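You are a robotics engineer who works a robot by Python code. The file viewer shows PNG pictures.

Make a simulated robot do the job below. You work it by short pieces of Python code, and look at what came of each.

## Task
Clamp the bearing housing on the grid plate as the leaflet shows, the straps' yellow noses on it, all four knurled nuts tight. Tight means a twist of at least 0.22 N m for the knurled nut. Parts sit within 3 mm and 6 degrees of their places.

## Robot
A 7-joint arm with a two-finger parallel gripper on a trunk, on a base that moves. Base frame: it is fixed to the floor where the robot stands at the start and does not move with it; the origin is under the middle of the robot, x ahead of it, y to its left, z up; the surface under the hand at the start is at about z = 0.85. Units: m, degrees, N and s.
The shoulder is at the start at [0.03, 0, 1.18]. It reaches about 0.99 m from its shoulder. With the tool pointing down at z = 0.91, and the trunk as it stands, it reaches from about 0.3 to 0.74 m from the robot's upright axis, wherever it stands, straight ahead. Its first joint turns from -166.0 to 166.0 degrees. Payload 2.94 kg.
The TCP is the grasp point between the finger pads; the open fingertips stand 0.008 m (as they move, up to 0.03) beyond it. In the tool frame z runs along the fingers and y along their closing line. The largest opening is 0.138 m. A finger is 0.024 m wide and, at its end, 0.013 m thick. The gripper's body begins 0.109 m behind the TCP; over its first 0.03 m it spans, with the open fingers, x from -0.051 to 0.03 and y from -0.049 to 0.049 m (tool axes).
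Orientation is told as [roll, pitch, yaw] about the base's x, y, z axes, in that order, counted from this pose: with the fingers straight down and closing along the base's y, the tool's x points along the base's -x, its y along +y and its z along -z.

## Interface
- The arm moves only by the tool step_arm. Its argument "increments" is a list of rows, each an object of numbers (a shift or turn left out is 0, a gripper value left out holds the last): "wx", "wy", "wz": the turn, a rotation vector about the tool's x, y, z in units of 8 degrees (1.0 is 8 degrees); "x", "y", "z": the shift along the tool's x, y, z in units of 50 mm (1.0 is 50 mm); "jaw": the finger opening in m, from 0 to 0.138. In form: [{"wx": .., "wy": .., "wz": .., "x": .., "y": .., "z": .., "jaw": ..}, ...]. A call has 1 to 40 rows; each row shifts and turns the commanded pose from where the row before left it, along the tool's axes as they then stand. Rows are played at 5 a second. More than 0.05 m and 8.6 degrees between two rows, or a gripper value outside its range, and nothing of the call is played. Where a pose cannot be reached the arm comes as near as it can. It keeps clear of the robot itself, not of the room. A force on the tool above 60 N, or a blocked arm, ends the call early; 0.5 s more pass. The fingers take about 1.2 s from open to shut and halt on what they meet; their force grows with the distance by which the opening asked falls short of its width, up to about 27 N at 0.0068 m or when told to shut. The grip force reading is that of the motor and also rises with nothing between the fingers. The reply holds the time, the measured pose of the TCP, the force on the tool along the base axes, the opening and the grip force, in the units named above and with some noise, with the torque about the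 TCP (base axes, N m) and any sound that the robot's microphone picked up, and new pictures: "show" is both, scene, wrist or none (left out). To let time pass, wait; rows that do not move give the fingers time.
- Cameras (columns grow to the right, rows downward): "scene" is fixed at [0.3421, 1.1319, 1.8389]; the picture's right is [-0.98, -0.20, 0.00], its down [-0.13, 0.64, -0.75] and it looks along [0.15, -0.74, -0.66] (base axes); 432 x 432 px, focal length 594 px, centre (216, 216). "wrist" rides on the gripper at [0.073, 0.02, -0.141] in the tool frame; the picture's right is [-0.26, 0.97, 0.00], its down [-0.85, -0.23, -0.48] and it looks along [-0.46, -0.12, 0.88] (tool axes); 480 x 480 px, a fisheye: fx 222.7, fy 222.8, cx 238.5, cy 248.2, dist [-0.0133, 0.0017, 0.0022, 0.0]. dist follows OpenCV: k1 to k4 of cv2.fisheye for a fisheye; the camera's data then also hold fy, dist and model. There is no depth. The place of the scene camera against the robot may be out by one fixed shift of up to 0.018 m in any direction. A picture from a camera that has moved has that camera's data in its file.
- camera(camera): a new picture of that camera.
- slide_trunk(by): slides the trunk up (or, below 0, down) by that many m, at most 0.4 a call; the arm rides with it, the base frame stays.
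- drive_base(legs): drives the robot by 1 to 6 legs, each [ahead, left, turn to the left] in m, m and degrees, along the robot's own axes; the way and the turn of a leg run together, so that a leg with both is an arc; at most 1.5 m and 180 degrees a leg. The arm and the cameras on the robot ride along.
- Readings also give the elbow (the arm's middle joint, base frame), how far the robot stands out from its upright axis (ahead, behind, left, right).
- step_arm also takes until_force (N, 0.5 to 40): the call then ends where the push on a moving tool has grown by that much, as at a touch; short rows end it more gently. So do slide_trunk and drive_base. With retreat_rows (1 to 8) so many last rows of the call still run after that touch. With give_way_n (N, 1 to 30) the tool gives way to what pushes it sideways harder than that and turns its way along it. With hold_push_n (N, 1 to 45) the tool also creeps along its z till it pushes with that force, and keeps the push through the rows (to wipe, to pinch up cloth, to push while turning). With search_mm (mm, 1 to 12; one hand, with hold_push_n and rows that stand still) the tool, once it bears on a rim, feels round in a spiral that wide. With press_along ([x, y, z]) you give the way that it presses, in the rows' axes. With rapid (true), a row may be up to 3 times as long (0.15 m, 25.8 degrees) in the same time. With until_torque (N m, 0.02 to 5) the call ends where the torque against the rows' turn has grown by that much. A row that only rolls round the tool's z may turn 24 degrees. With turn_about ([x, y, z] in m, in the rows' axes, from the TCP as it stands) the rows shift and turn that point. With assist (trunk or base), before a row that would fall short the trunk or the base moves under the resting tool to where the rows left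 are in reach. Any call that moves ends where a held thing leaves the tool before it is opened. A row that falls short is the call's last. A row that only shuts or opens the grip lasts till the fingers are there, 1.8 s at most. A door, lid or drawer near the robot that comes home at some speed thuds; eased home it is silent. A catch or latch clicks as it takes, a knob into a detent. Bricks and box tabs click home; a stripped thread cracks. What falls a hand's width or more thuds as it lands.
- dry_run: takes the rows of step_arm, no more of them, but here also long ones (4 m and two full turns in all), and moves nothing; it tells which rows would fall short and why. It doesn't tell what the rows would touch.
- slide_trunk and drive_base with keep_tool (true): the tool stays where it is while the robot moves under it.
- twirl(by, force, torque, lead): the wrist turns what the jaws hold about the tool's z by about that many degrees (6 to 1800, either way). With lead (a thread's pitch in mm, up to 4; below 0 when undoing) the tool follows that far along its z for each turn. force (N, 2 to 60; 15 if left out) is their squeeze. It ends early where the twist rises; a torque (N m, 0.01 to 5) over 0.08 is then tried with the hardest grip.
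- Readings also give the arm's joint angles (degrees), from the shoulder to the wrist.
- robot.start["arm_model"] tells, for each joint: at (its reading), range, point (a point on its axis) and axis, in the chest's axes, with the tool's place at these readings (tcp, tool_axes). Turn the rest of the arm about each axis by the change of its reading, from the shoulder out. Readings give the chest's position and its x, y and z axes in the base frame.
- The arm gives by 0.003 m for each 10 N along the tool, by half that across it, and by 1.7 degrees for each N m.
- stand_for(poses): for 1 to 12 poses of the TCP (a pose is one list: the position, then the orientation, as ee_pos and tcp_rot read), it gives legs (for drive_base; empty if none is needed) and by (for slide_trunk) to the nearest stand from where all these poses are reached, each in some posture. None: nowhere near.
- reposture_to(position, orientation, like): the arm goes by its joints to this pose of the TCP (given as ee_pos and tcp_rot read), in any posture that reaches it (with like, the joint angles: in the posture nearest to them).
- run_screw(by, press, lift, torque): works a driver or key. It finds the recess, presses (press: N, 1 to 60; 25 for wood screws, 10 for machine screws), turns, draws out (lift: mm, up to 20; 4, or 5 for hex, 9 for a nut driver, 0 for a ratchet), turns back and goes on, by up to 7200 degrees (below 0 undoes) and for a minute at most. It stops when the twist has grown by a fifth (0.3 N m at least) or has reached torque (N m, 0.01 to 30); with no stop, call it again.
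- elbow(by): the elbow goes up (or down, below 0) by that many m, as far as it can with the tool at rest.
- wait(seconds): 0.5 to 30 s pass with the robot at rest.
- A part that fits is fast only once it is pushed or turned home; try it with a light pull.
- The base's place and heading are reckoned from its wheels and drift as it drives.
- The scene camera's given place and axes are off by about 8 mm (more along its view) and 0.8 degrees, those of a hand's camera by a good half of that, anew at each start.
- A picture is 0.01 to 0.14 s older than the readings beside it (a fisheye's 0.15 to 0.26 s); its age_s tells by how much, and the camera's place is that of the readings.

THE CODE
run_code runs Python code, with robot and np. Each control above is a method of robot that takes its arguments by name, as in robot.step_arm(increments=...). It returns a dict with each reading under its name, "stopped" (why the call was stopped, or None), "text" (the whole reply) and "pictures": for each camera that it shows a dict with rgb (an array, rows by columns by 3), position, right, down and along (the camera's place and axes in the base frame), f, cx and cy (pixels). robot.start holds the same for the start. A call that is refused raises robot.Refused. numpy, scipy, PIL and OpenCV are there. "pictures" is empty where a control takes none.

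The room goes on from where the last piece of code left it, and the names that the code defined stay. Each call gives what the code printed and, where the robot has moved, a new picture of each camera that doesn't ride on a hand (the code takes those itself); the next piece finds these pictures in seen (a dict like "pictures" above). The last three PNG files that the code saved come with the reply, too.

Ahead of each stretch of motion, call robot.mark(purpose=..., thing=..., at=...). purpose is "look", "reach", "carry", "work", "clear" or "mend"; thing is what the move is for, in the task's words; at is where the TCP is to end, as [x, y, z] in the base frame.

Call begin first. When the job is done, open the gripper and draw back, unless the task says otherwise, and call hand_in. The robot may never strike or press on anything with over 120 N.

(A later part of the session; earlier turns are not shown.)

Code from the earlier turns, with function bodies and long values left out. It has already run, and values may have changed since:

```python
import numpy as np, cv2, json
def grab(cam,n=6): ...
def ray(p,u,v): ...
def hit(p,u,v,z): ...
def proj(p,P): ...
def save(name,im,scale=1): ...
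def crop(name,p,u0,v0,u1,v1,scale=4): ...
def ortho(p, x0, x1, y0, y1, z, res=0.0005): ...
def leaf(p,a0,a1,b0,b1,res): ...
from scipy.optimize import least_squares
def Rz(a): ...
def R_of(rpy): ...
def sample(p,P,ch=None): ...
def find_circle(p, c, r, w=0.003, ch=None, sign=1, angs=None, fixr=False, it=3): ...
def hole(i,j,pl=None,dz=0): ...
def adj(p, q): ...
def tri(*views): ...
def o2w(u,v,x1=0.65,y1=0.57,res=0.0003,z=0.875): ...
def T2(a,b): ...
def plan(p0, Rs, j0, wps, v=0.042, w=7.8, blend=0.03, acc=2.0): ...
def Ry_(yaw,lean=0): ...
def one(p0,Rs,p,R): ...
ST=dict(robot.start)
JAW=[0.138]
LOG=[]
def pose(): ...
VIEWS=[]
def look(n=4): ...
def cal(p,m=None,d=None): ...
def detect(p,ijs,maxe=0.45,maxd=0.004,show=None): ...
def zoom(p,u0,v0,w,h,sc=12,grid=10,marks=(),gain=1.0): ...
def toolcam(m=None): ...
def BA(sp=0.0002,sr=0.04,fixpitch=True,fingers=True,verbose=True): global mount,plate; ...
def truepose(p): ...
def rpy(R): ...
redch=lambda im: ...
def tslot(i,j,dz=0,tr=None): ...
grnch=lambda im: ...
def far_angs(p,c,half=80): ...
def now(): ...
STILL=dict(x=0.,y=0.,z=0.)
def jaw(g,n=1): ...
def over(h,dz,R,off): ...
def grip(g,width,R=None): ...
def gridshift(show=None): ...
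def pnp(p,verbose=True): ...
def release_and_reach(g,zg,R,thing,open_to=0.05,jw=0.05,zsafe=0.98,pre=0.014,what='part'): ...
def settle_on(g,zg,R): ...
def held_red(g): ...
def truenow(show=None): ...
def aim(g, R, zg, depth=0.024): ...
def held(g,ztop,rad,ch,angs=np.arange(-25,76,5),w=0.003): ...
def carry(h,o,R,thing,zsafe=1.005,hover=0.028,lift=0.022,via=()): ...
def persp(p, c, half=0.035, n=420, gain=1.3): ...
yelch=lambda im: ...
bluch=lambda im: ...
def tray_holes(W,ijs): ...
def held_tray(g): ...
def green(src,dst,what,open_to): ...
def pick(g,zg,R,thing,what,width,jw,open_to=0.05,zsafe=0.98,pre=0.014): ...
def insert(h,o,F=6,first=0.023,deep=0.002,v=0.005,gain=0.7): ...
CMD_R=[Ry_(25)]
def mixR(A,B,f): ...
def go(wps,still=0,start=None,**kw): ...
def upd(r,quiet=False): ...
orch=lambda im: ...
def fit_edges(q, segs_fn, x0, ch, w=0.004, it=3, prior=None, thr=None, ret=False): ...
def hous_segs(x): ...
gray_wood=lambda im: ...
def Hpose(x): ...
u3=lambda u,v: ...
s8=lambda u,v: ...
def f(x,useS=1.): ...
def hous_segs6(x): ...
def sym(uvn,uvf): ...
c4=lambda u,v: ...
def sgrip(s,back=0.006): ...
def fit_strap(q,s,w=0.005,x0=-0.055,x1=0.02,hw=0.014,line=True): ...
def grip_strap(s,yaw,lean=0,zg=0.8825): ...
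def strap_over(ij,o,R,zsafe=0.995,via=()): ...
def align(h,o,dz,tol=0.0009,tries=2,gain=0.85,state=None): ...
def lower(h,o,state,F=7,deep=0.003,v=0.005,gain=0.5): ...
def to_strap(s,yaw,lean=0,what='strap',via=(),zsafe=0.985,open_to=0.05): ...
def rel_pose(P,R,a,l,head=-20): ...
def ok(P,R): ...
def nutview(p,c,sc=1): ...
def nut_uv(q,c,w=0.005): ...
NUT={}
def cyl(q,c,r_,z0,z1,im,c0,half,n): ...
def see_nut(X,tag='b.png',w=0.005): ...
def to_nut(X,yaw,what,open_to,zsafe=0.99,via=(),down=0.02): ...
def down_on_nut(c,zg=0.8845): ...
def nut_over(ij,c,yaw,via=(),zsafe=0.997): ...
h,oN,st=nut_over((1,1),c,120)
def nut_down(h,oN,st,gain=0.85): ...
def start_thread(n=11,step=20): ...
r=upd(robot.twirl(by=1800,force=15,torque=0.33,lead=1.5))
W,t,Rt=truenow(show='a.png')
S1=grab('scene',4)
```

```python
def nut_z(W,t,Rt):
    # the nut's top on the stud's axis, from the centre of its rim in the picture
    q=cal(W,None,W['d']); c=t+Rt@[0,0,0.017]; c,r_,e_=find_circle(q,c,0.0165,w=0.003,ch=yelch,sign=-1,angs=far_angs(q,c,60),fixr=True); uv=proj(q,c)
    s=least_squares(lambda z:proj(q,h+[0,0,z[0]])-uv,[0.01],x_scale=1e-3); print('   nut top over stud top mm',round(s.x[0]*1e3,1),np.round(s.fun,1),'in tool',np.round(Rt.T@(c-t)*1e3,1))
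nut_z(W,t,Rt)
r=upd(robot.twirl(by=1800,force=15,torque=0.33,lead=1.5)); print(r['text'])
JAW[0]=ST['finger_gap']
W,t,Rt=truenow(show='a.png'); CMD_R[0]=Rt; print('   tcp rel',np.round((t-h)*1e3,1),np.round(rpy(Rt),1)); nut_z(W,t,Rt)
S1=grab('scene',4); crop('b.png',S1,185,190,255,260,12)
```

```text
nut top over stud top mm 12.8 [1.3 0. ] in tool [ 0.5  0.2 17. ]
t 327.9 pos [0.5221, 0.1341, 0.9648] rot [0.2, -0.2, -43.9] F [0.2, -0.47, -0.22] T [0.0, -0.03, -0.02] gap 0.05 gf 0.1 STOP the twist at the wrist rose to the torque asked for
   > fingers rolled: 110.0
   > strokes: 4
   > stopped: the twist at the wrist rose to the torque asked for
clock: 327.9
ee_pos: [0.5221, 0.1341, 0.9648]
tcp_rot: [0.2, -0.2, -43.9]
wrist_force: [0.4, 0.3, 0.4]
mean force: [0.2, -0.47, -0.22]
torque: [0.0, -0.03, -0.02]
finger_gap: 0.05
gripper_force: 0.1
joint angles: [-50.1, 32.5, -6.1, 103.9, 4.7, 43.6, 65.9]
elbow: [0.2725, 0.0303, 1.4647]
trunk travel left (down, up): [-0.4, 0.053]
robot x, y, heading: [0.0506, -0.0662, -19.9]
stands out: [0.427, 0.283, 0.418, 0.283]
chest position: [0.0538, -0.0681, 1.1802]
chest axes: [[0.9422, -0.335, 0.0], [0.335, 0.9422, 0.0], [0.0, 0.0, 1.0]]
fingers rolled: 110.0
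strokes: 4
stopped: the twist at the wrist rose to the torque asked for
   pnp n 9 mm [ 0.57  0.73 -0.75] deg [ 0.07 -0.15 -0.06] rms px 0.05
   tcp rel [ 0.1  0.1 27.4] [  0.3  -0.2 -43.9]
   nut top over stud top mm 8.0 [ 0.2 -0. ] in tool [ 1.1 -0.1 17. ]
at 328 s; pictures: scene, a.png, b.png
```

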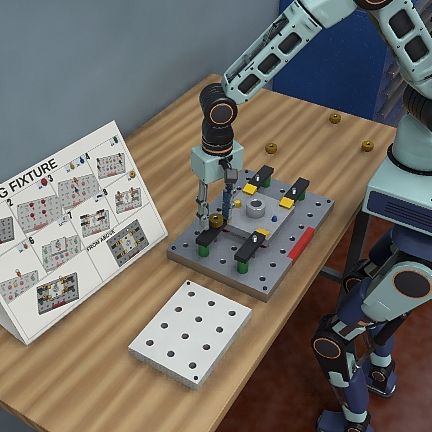

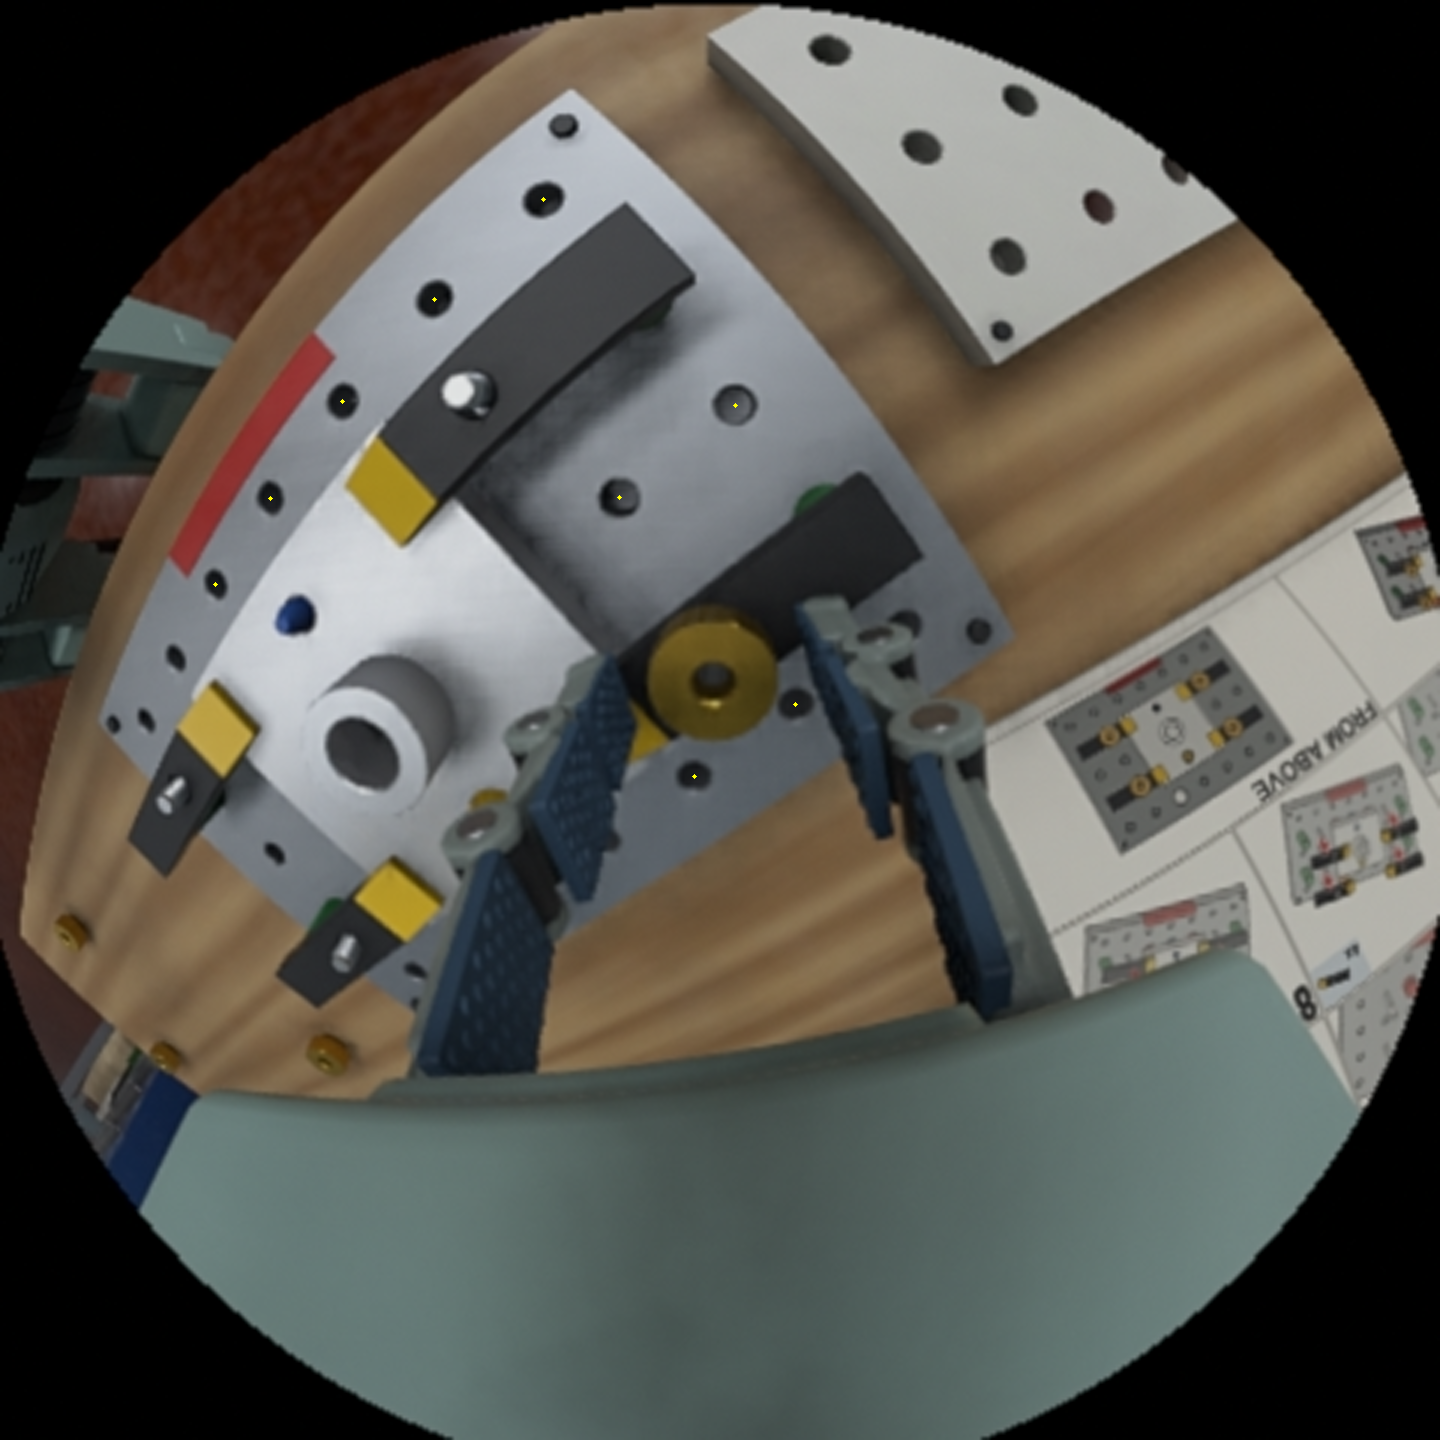

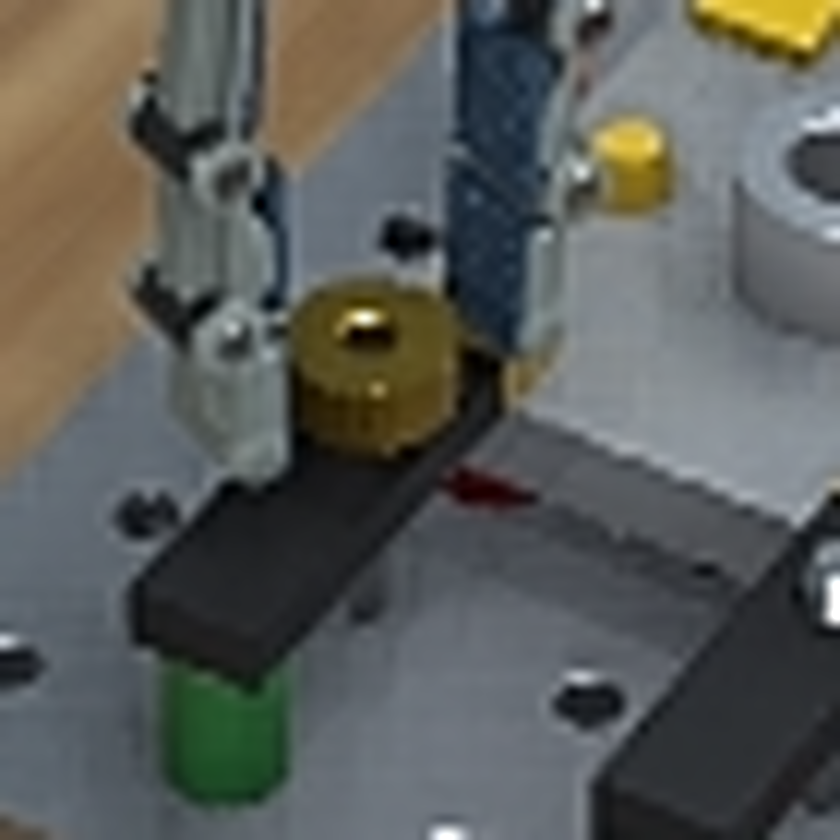

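```python
VIA=[0.345,-0.25,0.99]
c,c2,t,Rt=to_nut(NUT['D'],20,'knurled nut',None,zsafe=1.0,via=[(VIA,Ry_(0),0.056)])
c,c2,t,Rt=down_on_nut(0.5*(c+c2))
```

```text
t 332.6 pos [0.175, -0.361, 0.9124] rot [0.1, 0.0, 20.3] F [-0.19, -0.23, -0.67] T [-0.03, 0.01, -0.01] gap 0.056 gf 0.2 
   true [ 0.1737 -0.3619  0.912 ] [ 0.18 -0.17 20.37] err mm [2.  0.9 0. ]
   nut hole [ 0.1704 -0.3624  0.8691] 5.57 0.22 rim [ 0.54 -0.14  0.  ] 16.44 0.13 in tool [ 3.4   0.58 42.97] [ 2.94  0.27 42.97]
t 334.1 pos [0.171, -0.3631, 0.883] rot [0.1, 0.0, 20.3] F [-0.17, 0.01, 0.01] T [0.0, -0.01, 0.02] gap 0.056 gf 0.0 
   true [ 0.1717 -0.3637  0.8832] [ 0.27 -0.06 20.35] err mm [ 0.6 -1.4 -1.3]
   nut hole [ 0.1712 -0.3635  0.8691] 5.42 0.26 rim [ 0.49 -0.14  0.  ] 16.45 0.12 in tool [ 0.38  0.35 14.12] [-0.04  0.05 14.11]
at 334 s; pictures: scene, b.png
```

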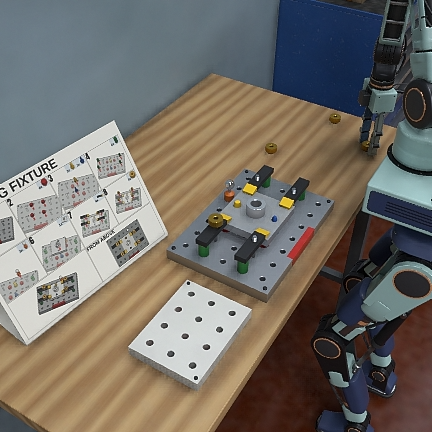

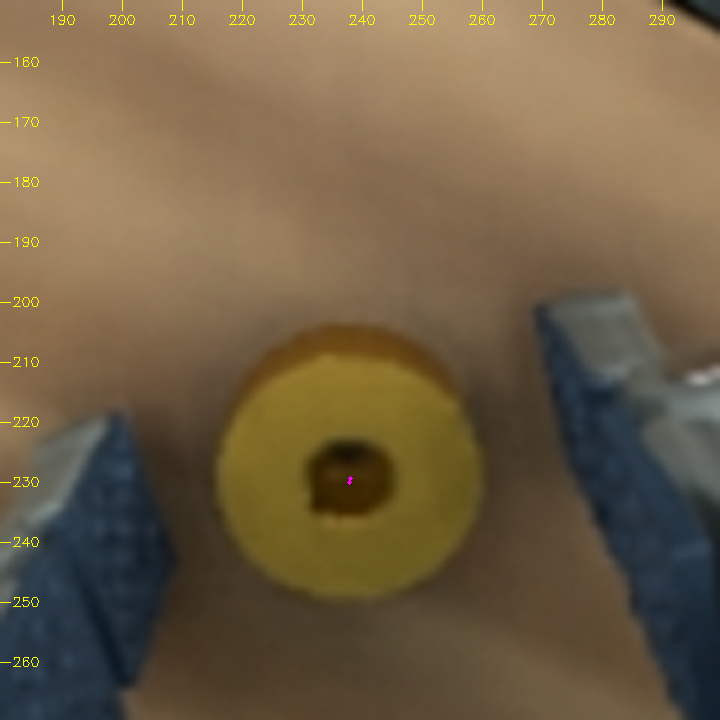

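```python
h,oN,st=nut_over((3,5),c,100,via=[([0.345,-0.24,0.995],Ry_(60),None)])
print([l for l in LOG[-1]['text'].split('\n') if 'allow' in l])
```

```text
t 335.1 pos [0.171, -0.3631, 0.883] rot [0.1, 0.0, 20.3] F [-0.18, -0.18, 0.2] T [0.01, 0.03, 0.02] gap 0.0333 gf 26.7 
   nut hole [ 0.1711 -0.3635  0.8691] 5.41 0.28 rim [ 0.35 -0.01  0.  ] 16.64 0.21 in tool [ 0.49  0.29 14.12] [ 0.17  0.15 14.12]
t 338.8 pos [0.3568, -0.0157, 0.9795] rot [-0.1, -0.1, 100.1] F [-0.06, 0.05, -1.41] T [-0.01, 0.01, 0.02] gap 0.0333 gf 27.3 
   true [ 0.3565 -0.0149  0.9802] [-1.3000e-01  3.0000e-02  1.0019e+02] err mm [-2.2  2.7  1.9]
   pnp n 11 mm [-1.11 -1.4  -0.69] deg [-0.17 -0.   -0.11] rms px 0.1
   rel [-3.2  1.2  9.2] [ -0.11   0.19 100.09] [-20.7, 6.0, 11.9, 143.0, -2.5, 31.0, -85.0]
["joints allow a turn about the tool's z of: [260.0, -90.0]"]
at 339 s; pictures: scene, c.png, a.png
```

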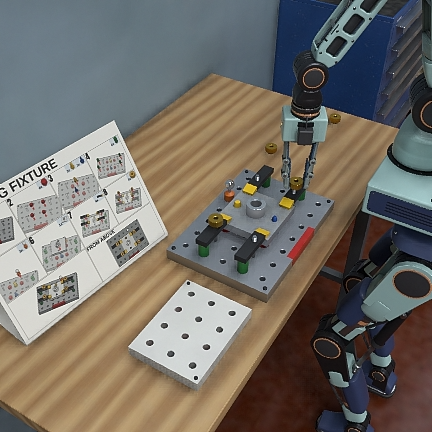

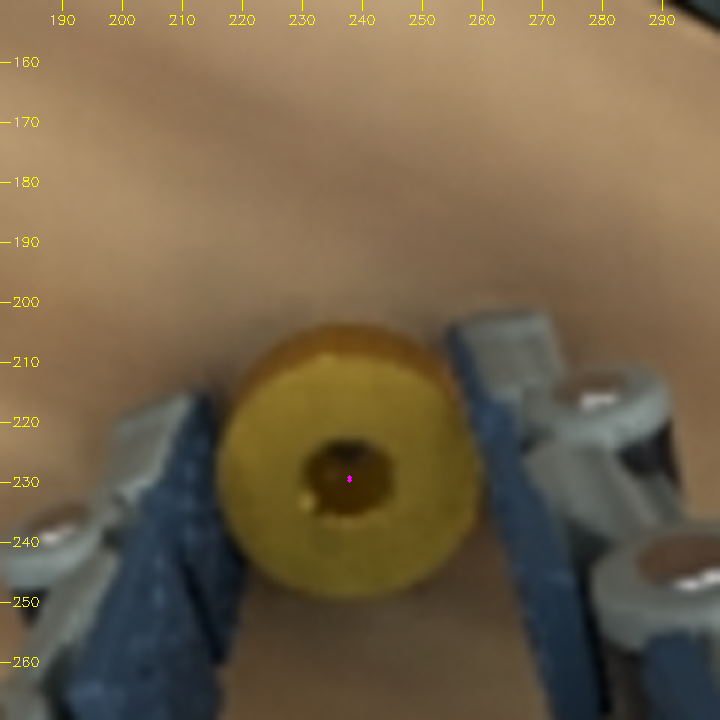

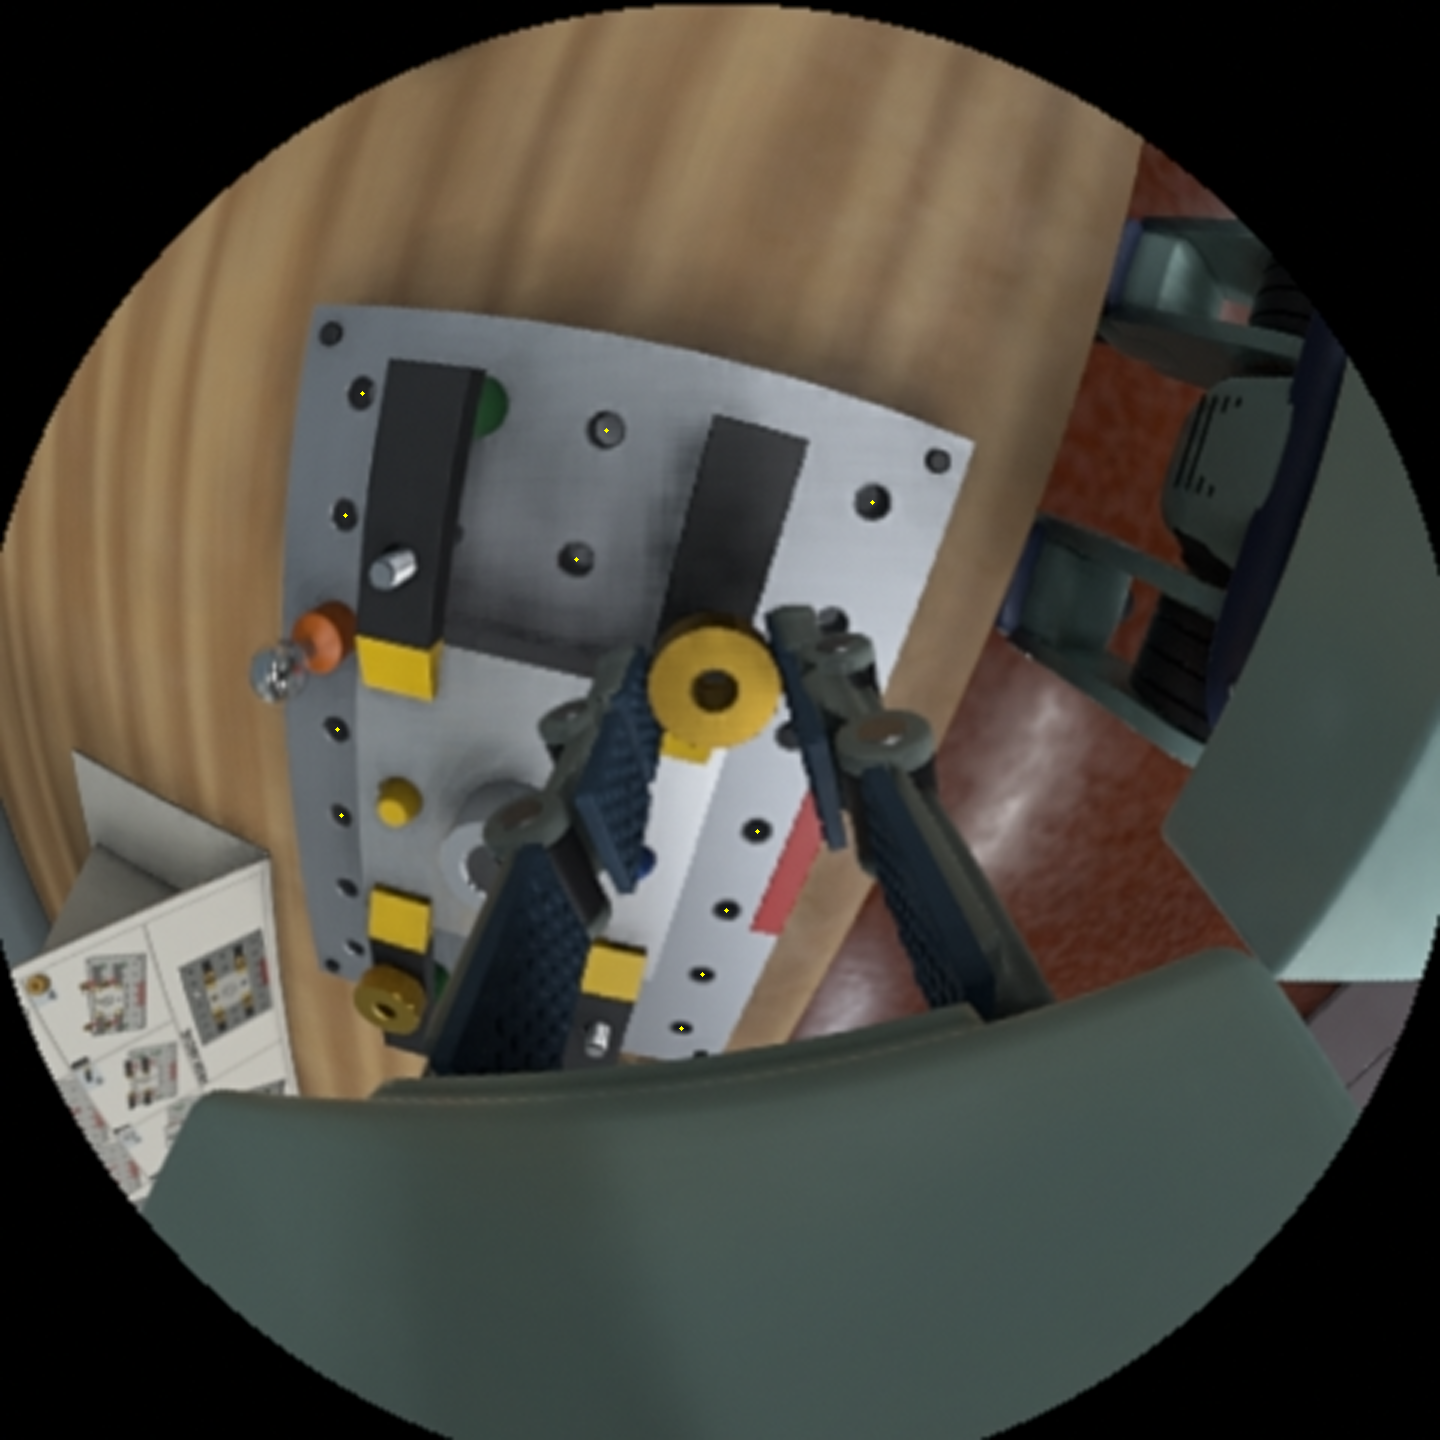

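```python
oN=np.array([-0.0001,0,0.0353])
rel=nut_down(h,oN,st)
save('a.png',zoom(VIEWS[-1],170,150,140,140,5))
```

```text
t 340.6 pos [0.3605, -0.0188, 0.9727] rot [-0.1, 0.0, 100.1] F [0.2, 0.4, -1.6] T [-0.02, 0.0, -0.02] gap 0.0333 gf 26.2 STOP stopped in row 6: the force on the tool changed by as much as was aske
   true [ 0.3592 -0.0179  0.9723] [-7.0000e-02  1.0000e-01  1.0017e+02] err mm [ 1.  -0.2 11.8]
   pnp n 8 mm [ 0.24 -0.72 -0.27] deg [-0.12 -0.05 -0.12] rms px 0.05
rel [ 0.8 -0.7  0.5]
at 341 s; pictures: scene, a.png
```

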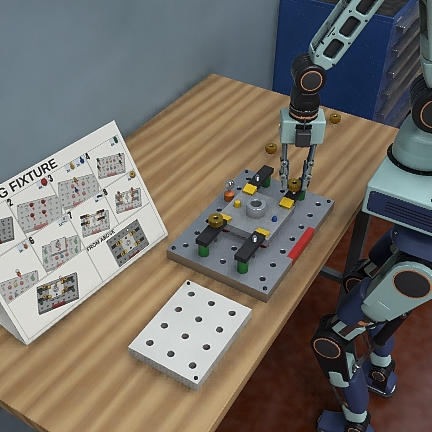

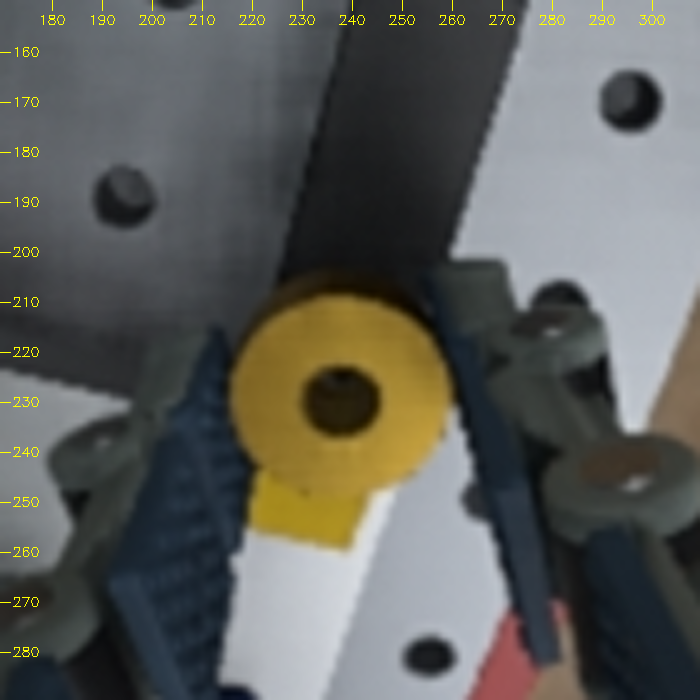

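```python
robot.mark(purpose='work',thing='knurled nut',at=[round(float(a),3) for a in hole(3,5,dz=0.0495+0.0353)])
def start_thread(rel,n=11,step=20):
    t,Rt=now(); d=Rt.T@np.array([-rel[0],-rel[1],0])*0.7/0.05 if np.hypot(*rel[:2])>0.0005 else np.zeros(3)
    r=upd(robot.step_arm(increments=[dict(x=float(d[0]),y=float(d[1])),dict(STILL)]+[dict(wz=step/8)]*n+[dict(STILL)]*2,hold_push_n=5,until_torque=0.2))
    W,t,Rt=truenow(); CMD_R[0]=Rt; rel=t+Rt@oN-h; print('   tcp rel',np.round((t-h)*1e3,1),'nut rel',np.round(rel*1e3,1),np.round(rpy(Rt),1),ST['joint angles'])
    save('a.png',zoom(W,170,150,140,140,5)); return rel
rel=start_thread(rel)
```

```text
t 343.8 pos [0.3605, -0.0173, 0.9674] rot [-0.2, 0.0, -120.3] F [-3.39, 1.88, 3.25] T [0.01, 0.03, 0.07] gap 0.0329 gf 27.0 
   pnp n 10 mm [-0.14  0.46 -2.05] deg [ 0.19 -0.27  0.16] rms px 0.09
   tcp rel [ 0.4  0.2 29.4] nut rel [ 0.4  0.2 -5.9] [  -0.     0.2 -120. ] [-49.8, 9.3, -19.1, 142.8, 6.6, 28.7, 125.9]
at 344 s; pictures: scene, a.png
```

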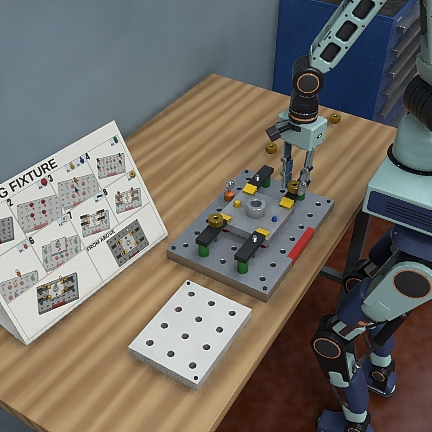

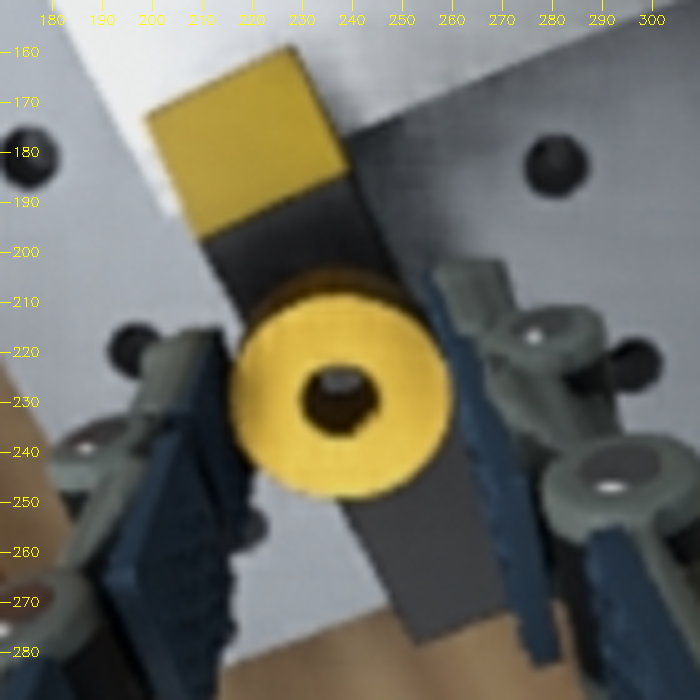

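```python
def run_down():
    for k in range(3):
        r=upd(robot.twirl(by=1800,force=15,torque=0.33,lead=1.5)); JAW[0]=ST['finger_gap']
        W,t,Rt=truenow(show='a.png'); CMD_R[0]=Rt; print('   tcp rel',np.round((t-h)*1e3,1),np.round(rpy(Rt),1),ST['joint angles']); nut_z(W,t,Rt)
        if r['stopped'] or (t-h)[2]<0.021: break
    return r
r=run_down()
S1=grab('scene',4); crop('b.png',S1,240,155,320,235,10)
```

```text
t 402.5 pos [0.3596, -0.0183, 0.9614] rot [-0.8, 0.1, 159.6] F [-0.14, 0.09, -0.05] T [-0.02, 0.06, -0.01] gap 0.0501 gf 0.1 
   > fingers rolled: 981.0
   > strokes: 6
   pnp n 12 mm [ 0.66  0.01 -1.46] deg [-0.33 -0.32 -0.2 ] rms px 0.12
   tcp rel [-0.  -0.3 24.6] [ -0.6   0.4 159.7] [-93.7, 22.3, -68.5, 143.6, 40.4, 34.3, 172.6]
   nut top over stud top mm 11.7 [-0.1 -0. ] in tool [-2.  -0.6 17. ]
t 433.8 pos [0.3607, -0.017, 0.9609] rot [0.2, 0.7, -67.6] F [0.2, -0.05, 0.1] T [0.02, -0.02, -0.03] gap 0.0492 gf 0.1 STOP the twist at the wrist rose to the torque asked for
   > fingers rolled: 270.0
   > strokes: 4
   > stopped: the twist at the wrist rose to the torque asked for
   pnp n 7 mm [ 0.13  1.09 -0.22] deg [ 0.02 -0.01 -0.04] rms px 0.1
   tcp rel [-0.   0.5 22.7] [  0.3   0.8 -67.6] [-64.8, 11.8, -35.7, 143.4, 16.6, 27.8, 62.9]
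   nut top over stud top mm 9.9 [ 0.2 -0. ] in tool [-2.4 -0.8 17. ]
at 434 s; pictures: scene, a.png, b.png
```

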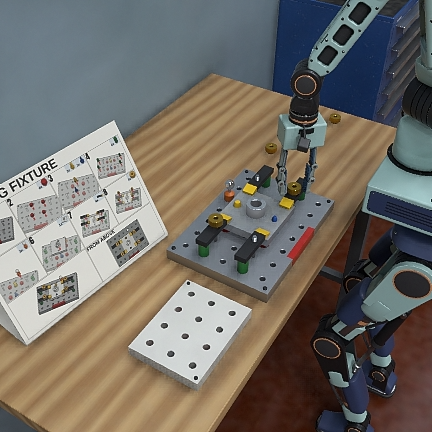

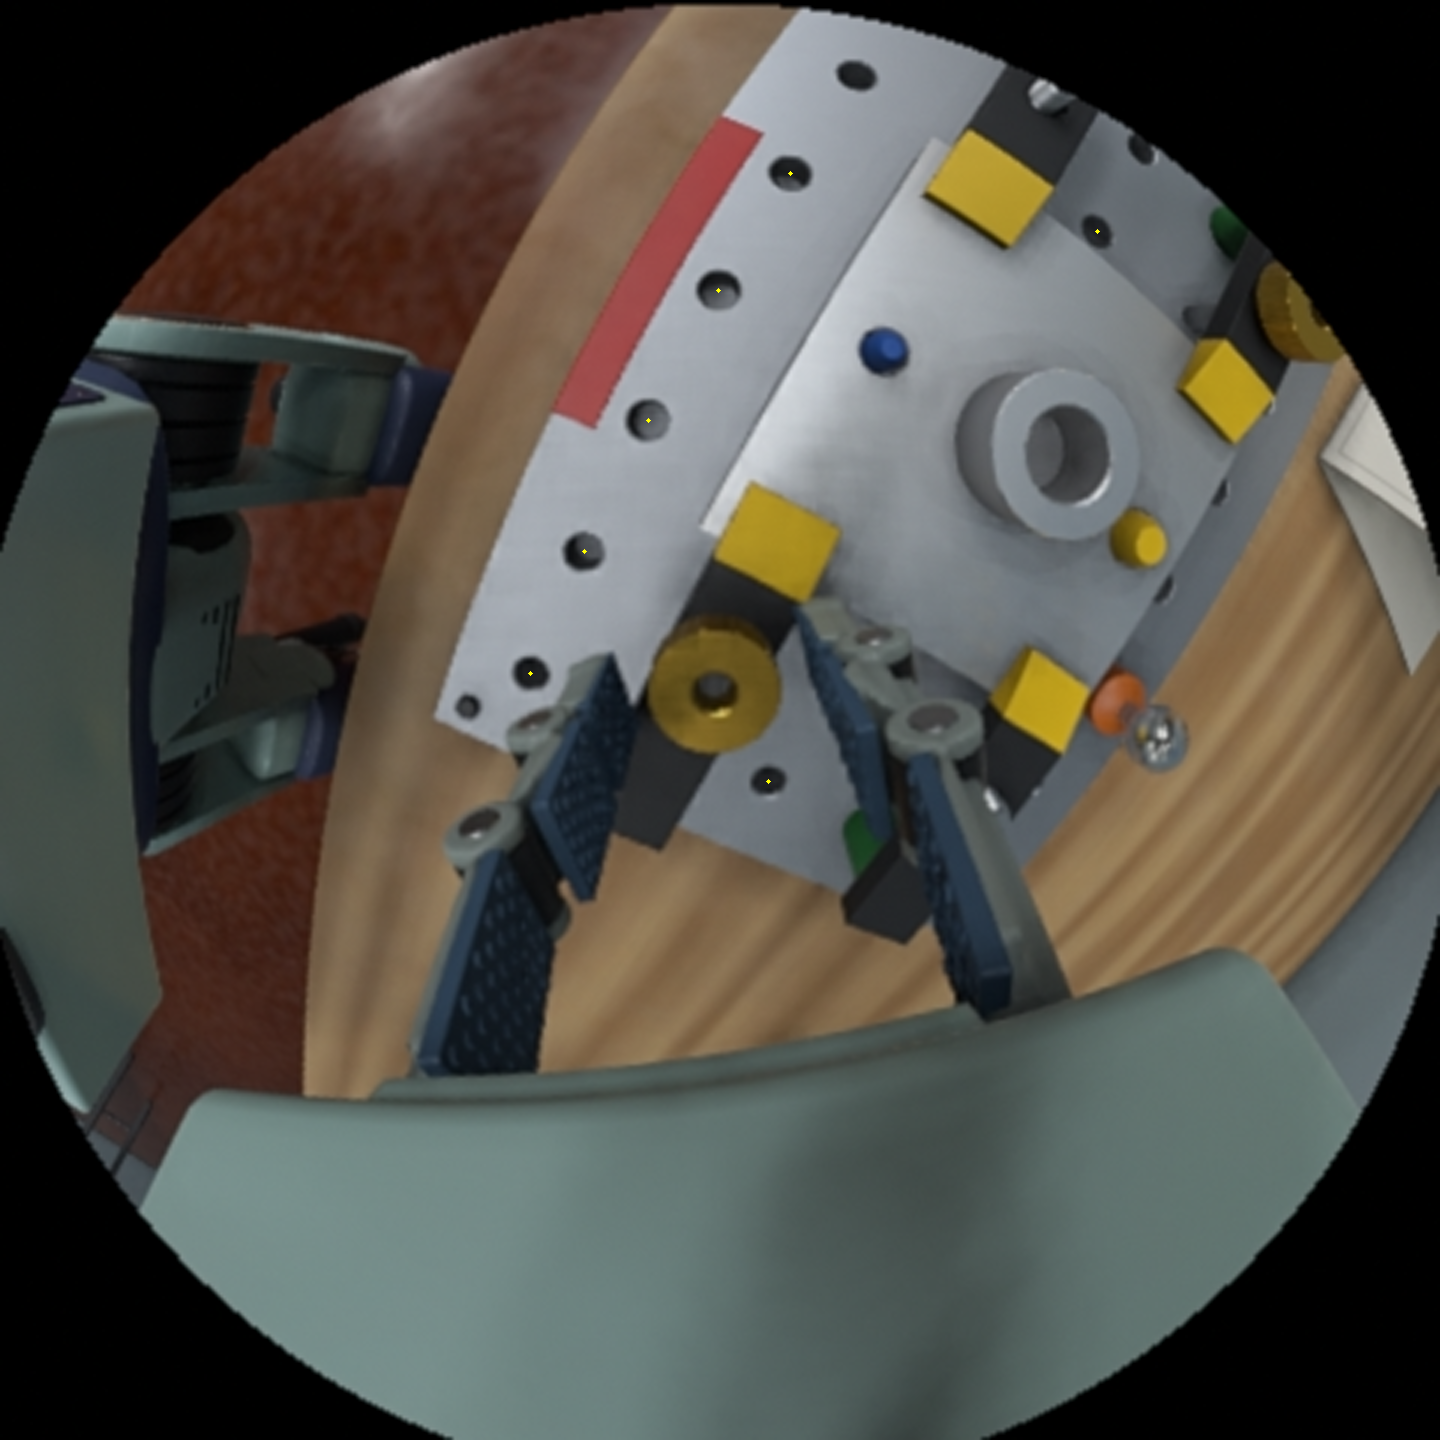

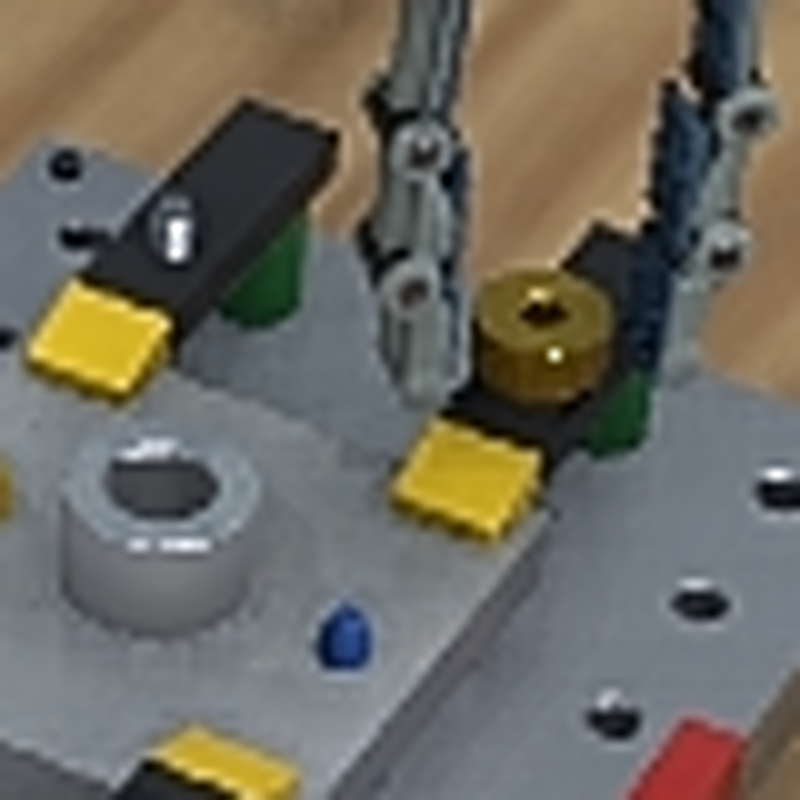

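```python
c,c2,t,Rt=to_nut(NUT['C'],25,'knurled nut',None,zsafe=1.0,via=[([0.36,-0.25,0.995],Ry_(-20),0.056)])
c,c2,t,Rt=down_on_nut(0.5*(c+c2),zg=0.885)
```

```text
t 438.1 pos [0.2685, -0.4937, 0.914] rot [-0.1, 0.1, 24.7] F [-0.25, 0.02, 0.14] T [-0.01, -0.02, 0.0] gap 0.0562 gf 0.1 
   true [ 0.2682 -0.493   0.9142] [-0.17  0.13 24.79] err mm [-1.9  2.3  2.2]
   nut hole [ 0.2697 -0.4946  0.8692] 5.48 0.26 rim [ 0.51 -0.05  0.  ] 16.45 0.16 in tool [-0.74 -1.94 45.04] [-1.18 -2.2  45.04]
t 439.6 pos [0.2723, -0.4969, 0.8851] rot [-0.1, 0.1, 24.7] F [0.09, -0.15, -0.13] T [0.01, 0.0, 0.02] gap 0.0562 gf 0.0 
   true [ 0.2718 -0.4956  0.8829] [-0.12  0.08 24.76] err mm [ 2.1 -1.2 -2.1]
   nut hole [ 0.2702 -0.4961  0.8692] 5.46 0.25 rim [ 0.58 -0.06  0.  ] 16.42 0.16 in tool [ 1.64  0.22 13.79] [ 1.14 -0.08 13.79]
at 440 s; pictures: scene, b.png
```

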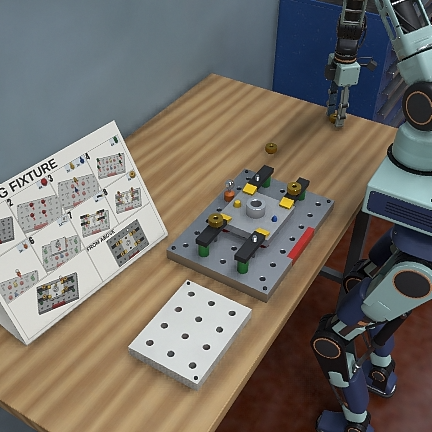

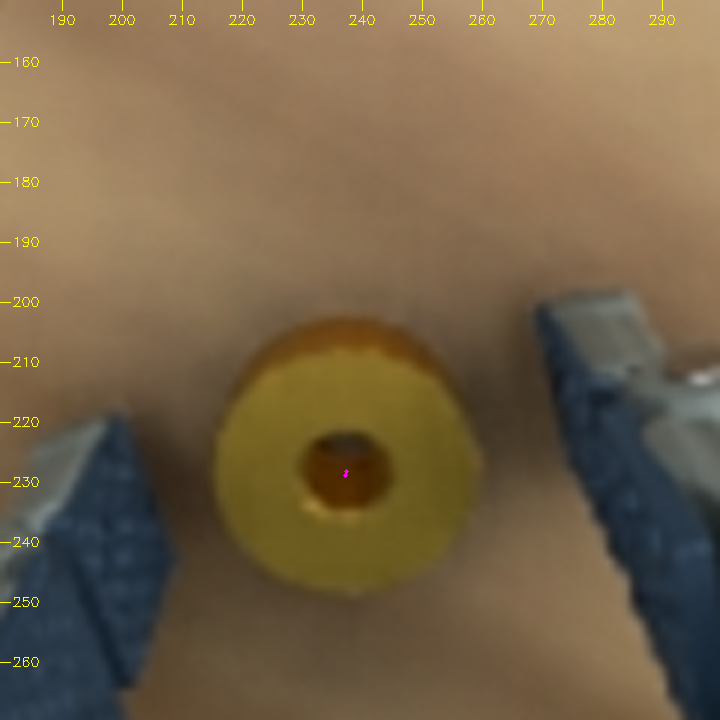

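```python
h,oN,st=nut_over((3,1),c,120,zsafe=1.005)
oN=oN+np.array([-0.0003,0,0.0008]); print(oN,[l for l in LOG[-1]['text'].split('\n') if 'allow' in l])
if len(st[0].get('ob2',{}))>=6:
    rel=nut_down(h,oN,st)
    save('b.png',zoom(VIEWS[-1],170,150,140,140,5))
```

```text
t 440.6 pos [0.2723, -0.4968, 0.8851] rot [-0.1, 0.1, 24.7] F [-0.02, 0.11, 0.15] T [-0.02, 0.02, 0.0] gap 0.034 gf 27.4 
   nut hole [ 0.27   -0.4958  0.8692] 5.53 0.29 rim [ 0.22 -0.23  0.  ] 16.63 0.35 in tool [ 1.59  0.52 13.8 ] [ 1.49  0.22 13.8 ]
t 445.7 pos [0.4264, 0.1706, 0.9786] rot [-0.3, -0.1, 120.0] F [0.38, 0.16, -1.64] T [-0.03, -0.02, -0.01] gap 0.034 gf 26.8 
   true [0.4261 0.1711 0.9795] [ -0.21   0.   119.87] err mm [-0.3 -0.2  1.4]
   pnp n 12 mm [-0.94 -0.47 -1.76] deg [ 0.12 -0.15 -0.01] rms px 0.1
   rel [-1.  -0.6  7.7] [-4.0000e-01 -2.0000e-02  1.1985e+02] [-49.4, 23.2, 7.0, 117.0, -4.2, 39.8, -80.4]
[0.00123737 0.         0.03459671] ["joints allow a turn about the tool's z of: [300.0, -140.0]"]
t 447.6 pos [0.4278, 0.1708, 0.9682] rot [-0.2, 0.0, 120.0] F [-0.5, -0.1, 0.1] T [-0.04, 0.02, 0.03] gap 0.034 gf 26.7 STOP stopped in row 7: the force on the tool changed by as much as was aske
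   true [0.4284 0.1701 0.9677] [-2.0000e-01  3.0000e-02  1.1989e+02] err mm [ 2.2 -0.8  7.9]
   pnp n 12 mm [-1.78 -0.32 -0.73] deg [ 0.   -0.15 -0.04] rms px 0.09
rel [ 0.3 -1.2 -3.8]
at 448 s; pictures: scene, c.png, a.png, b.png
```

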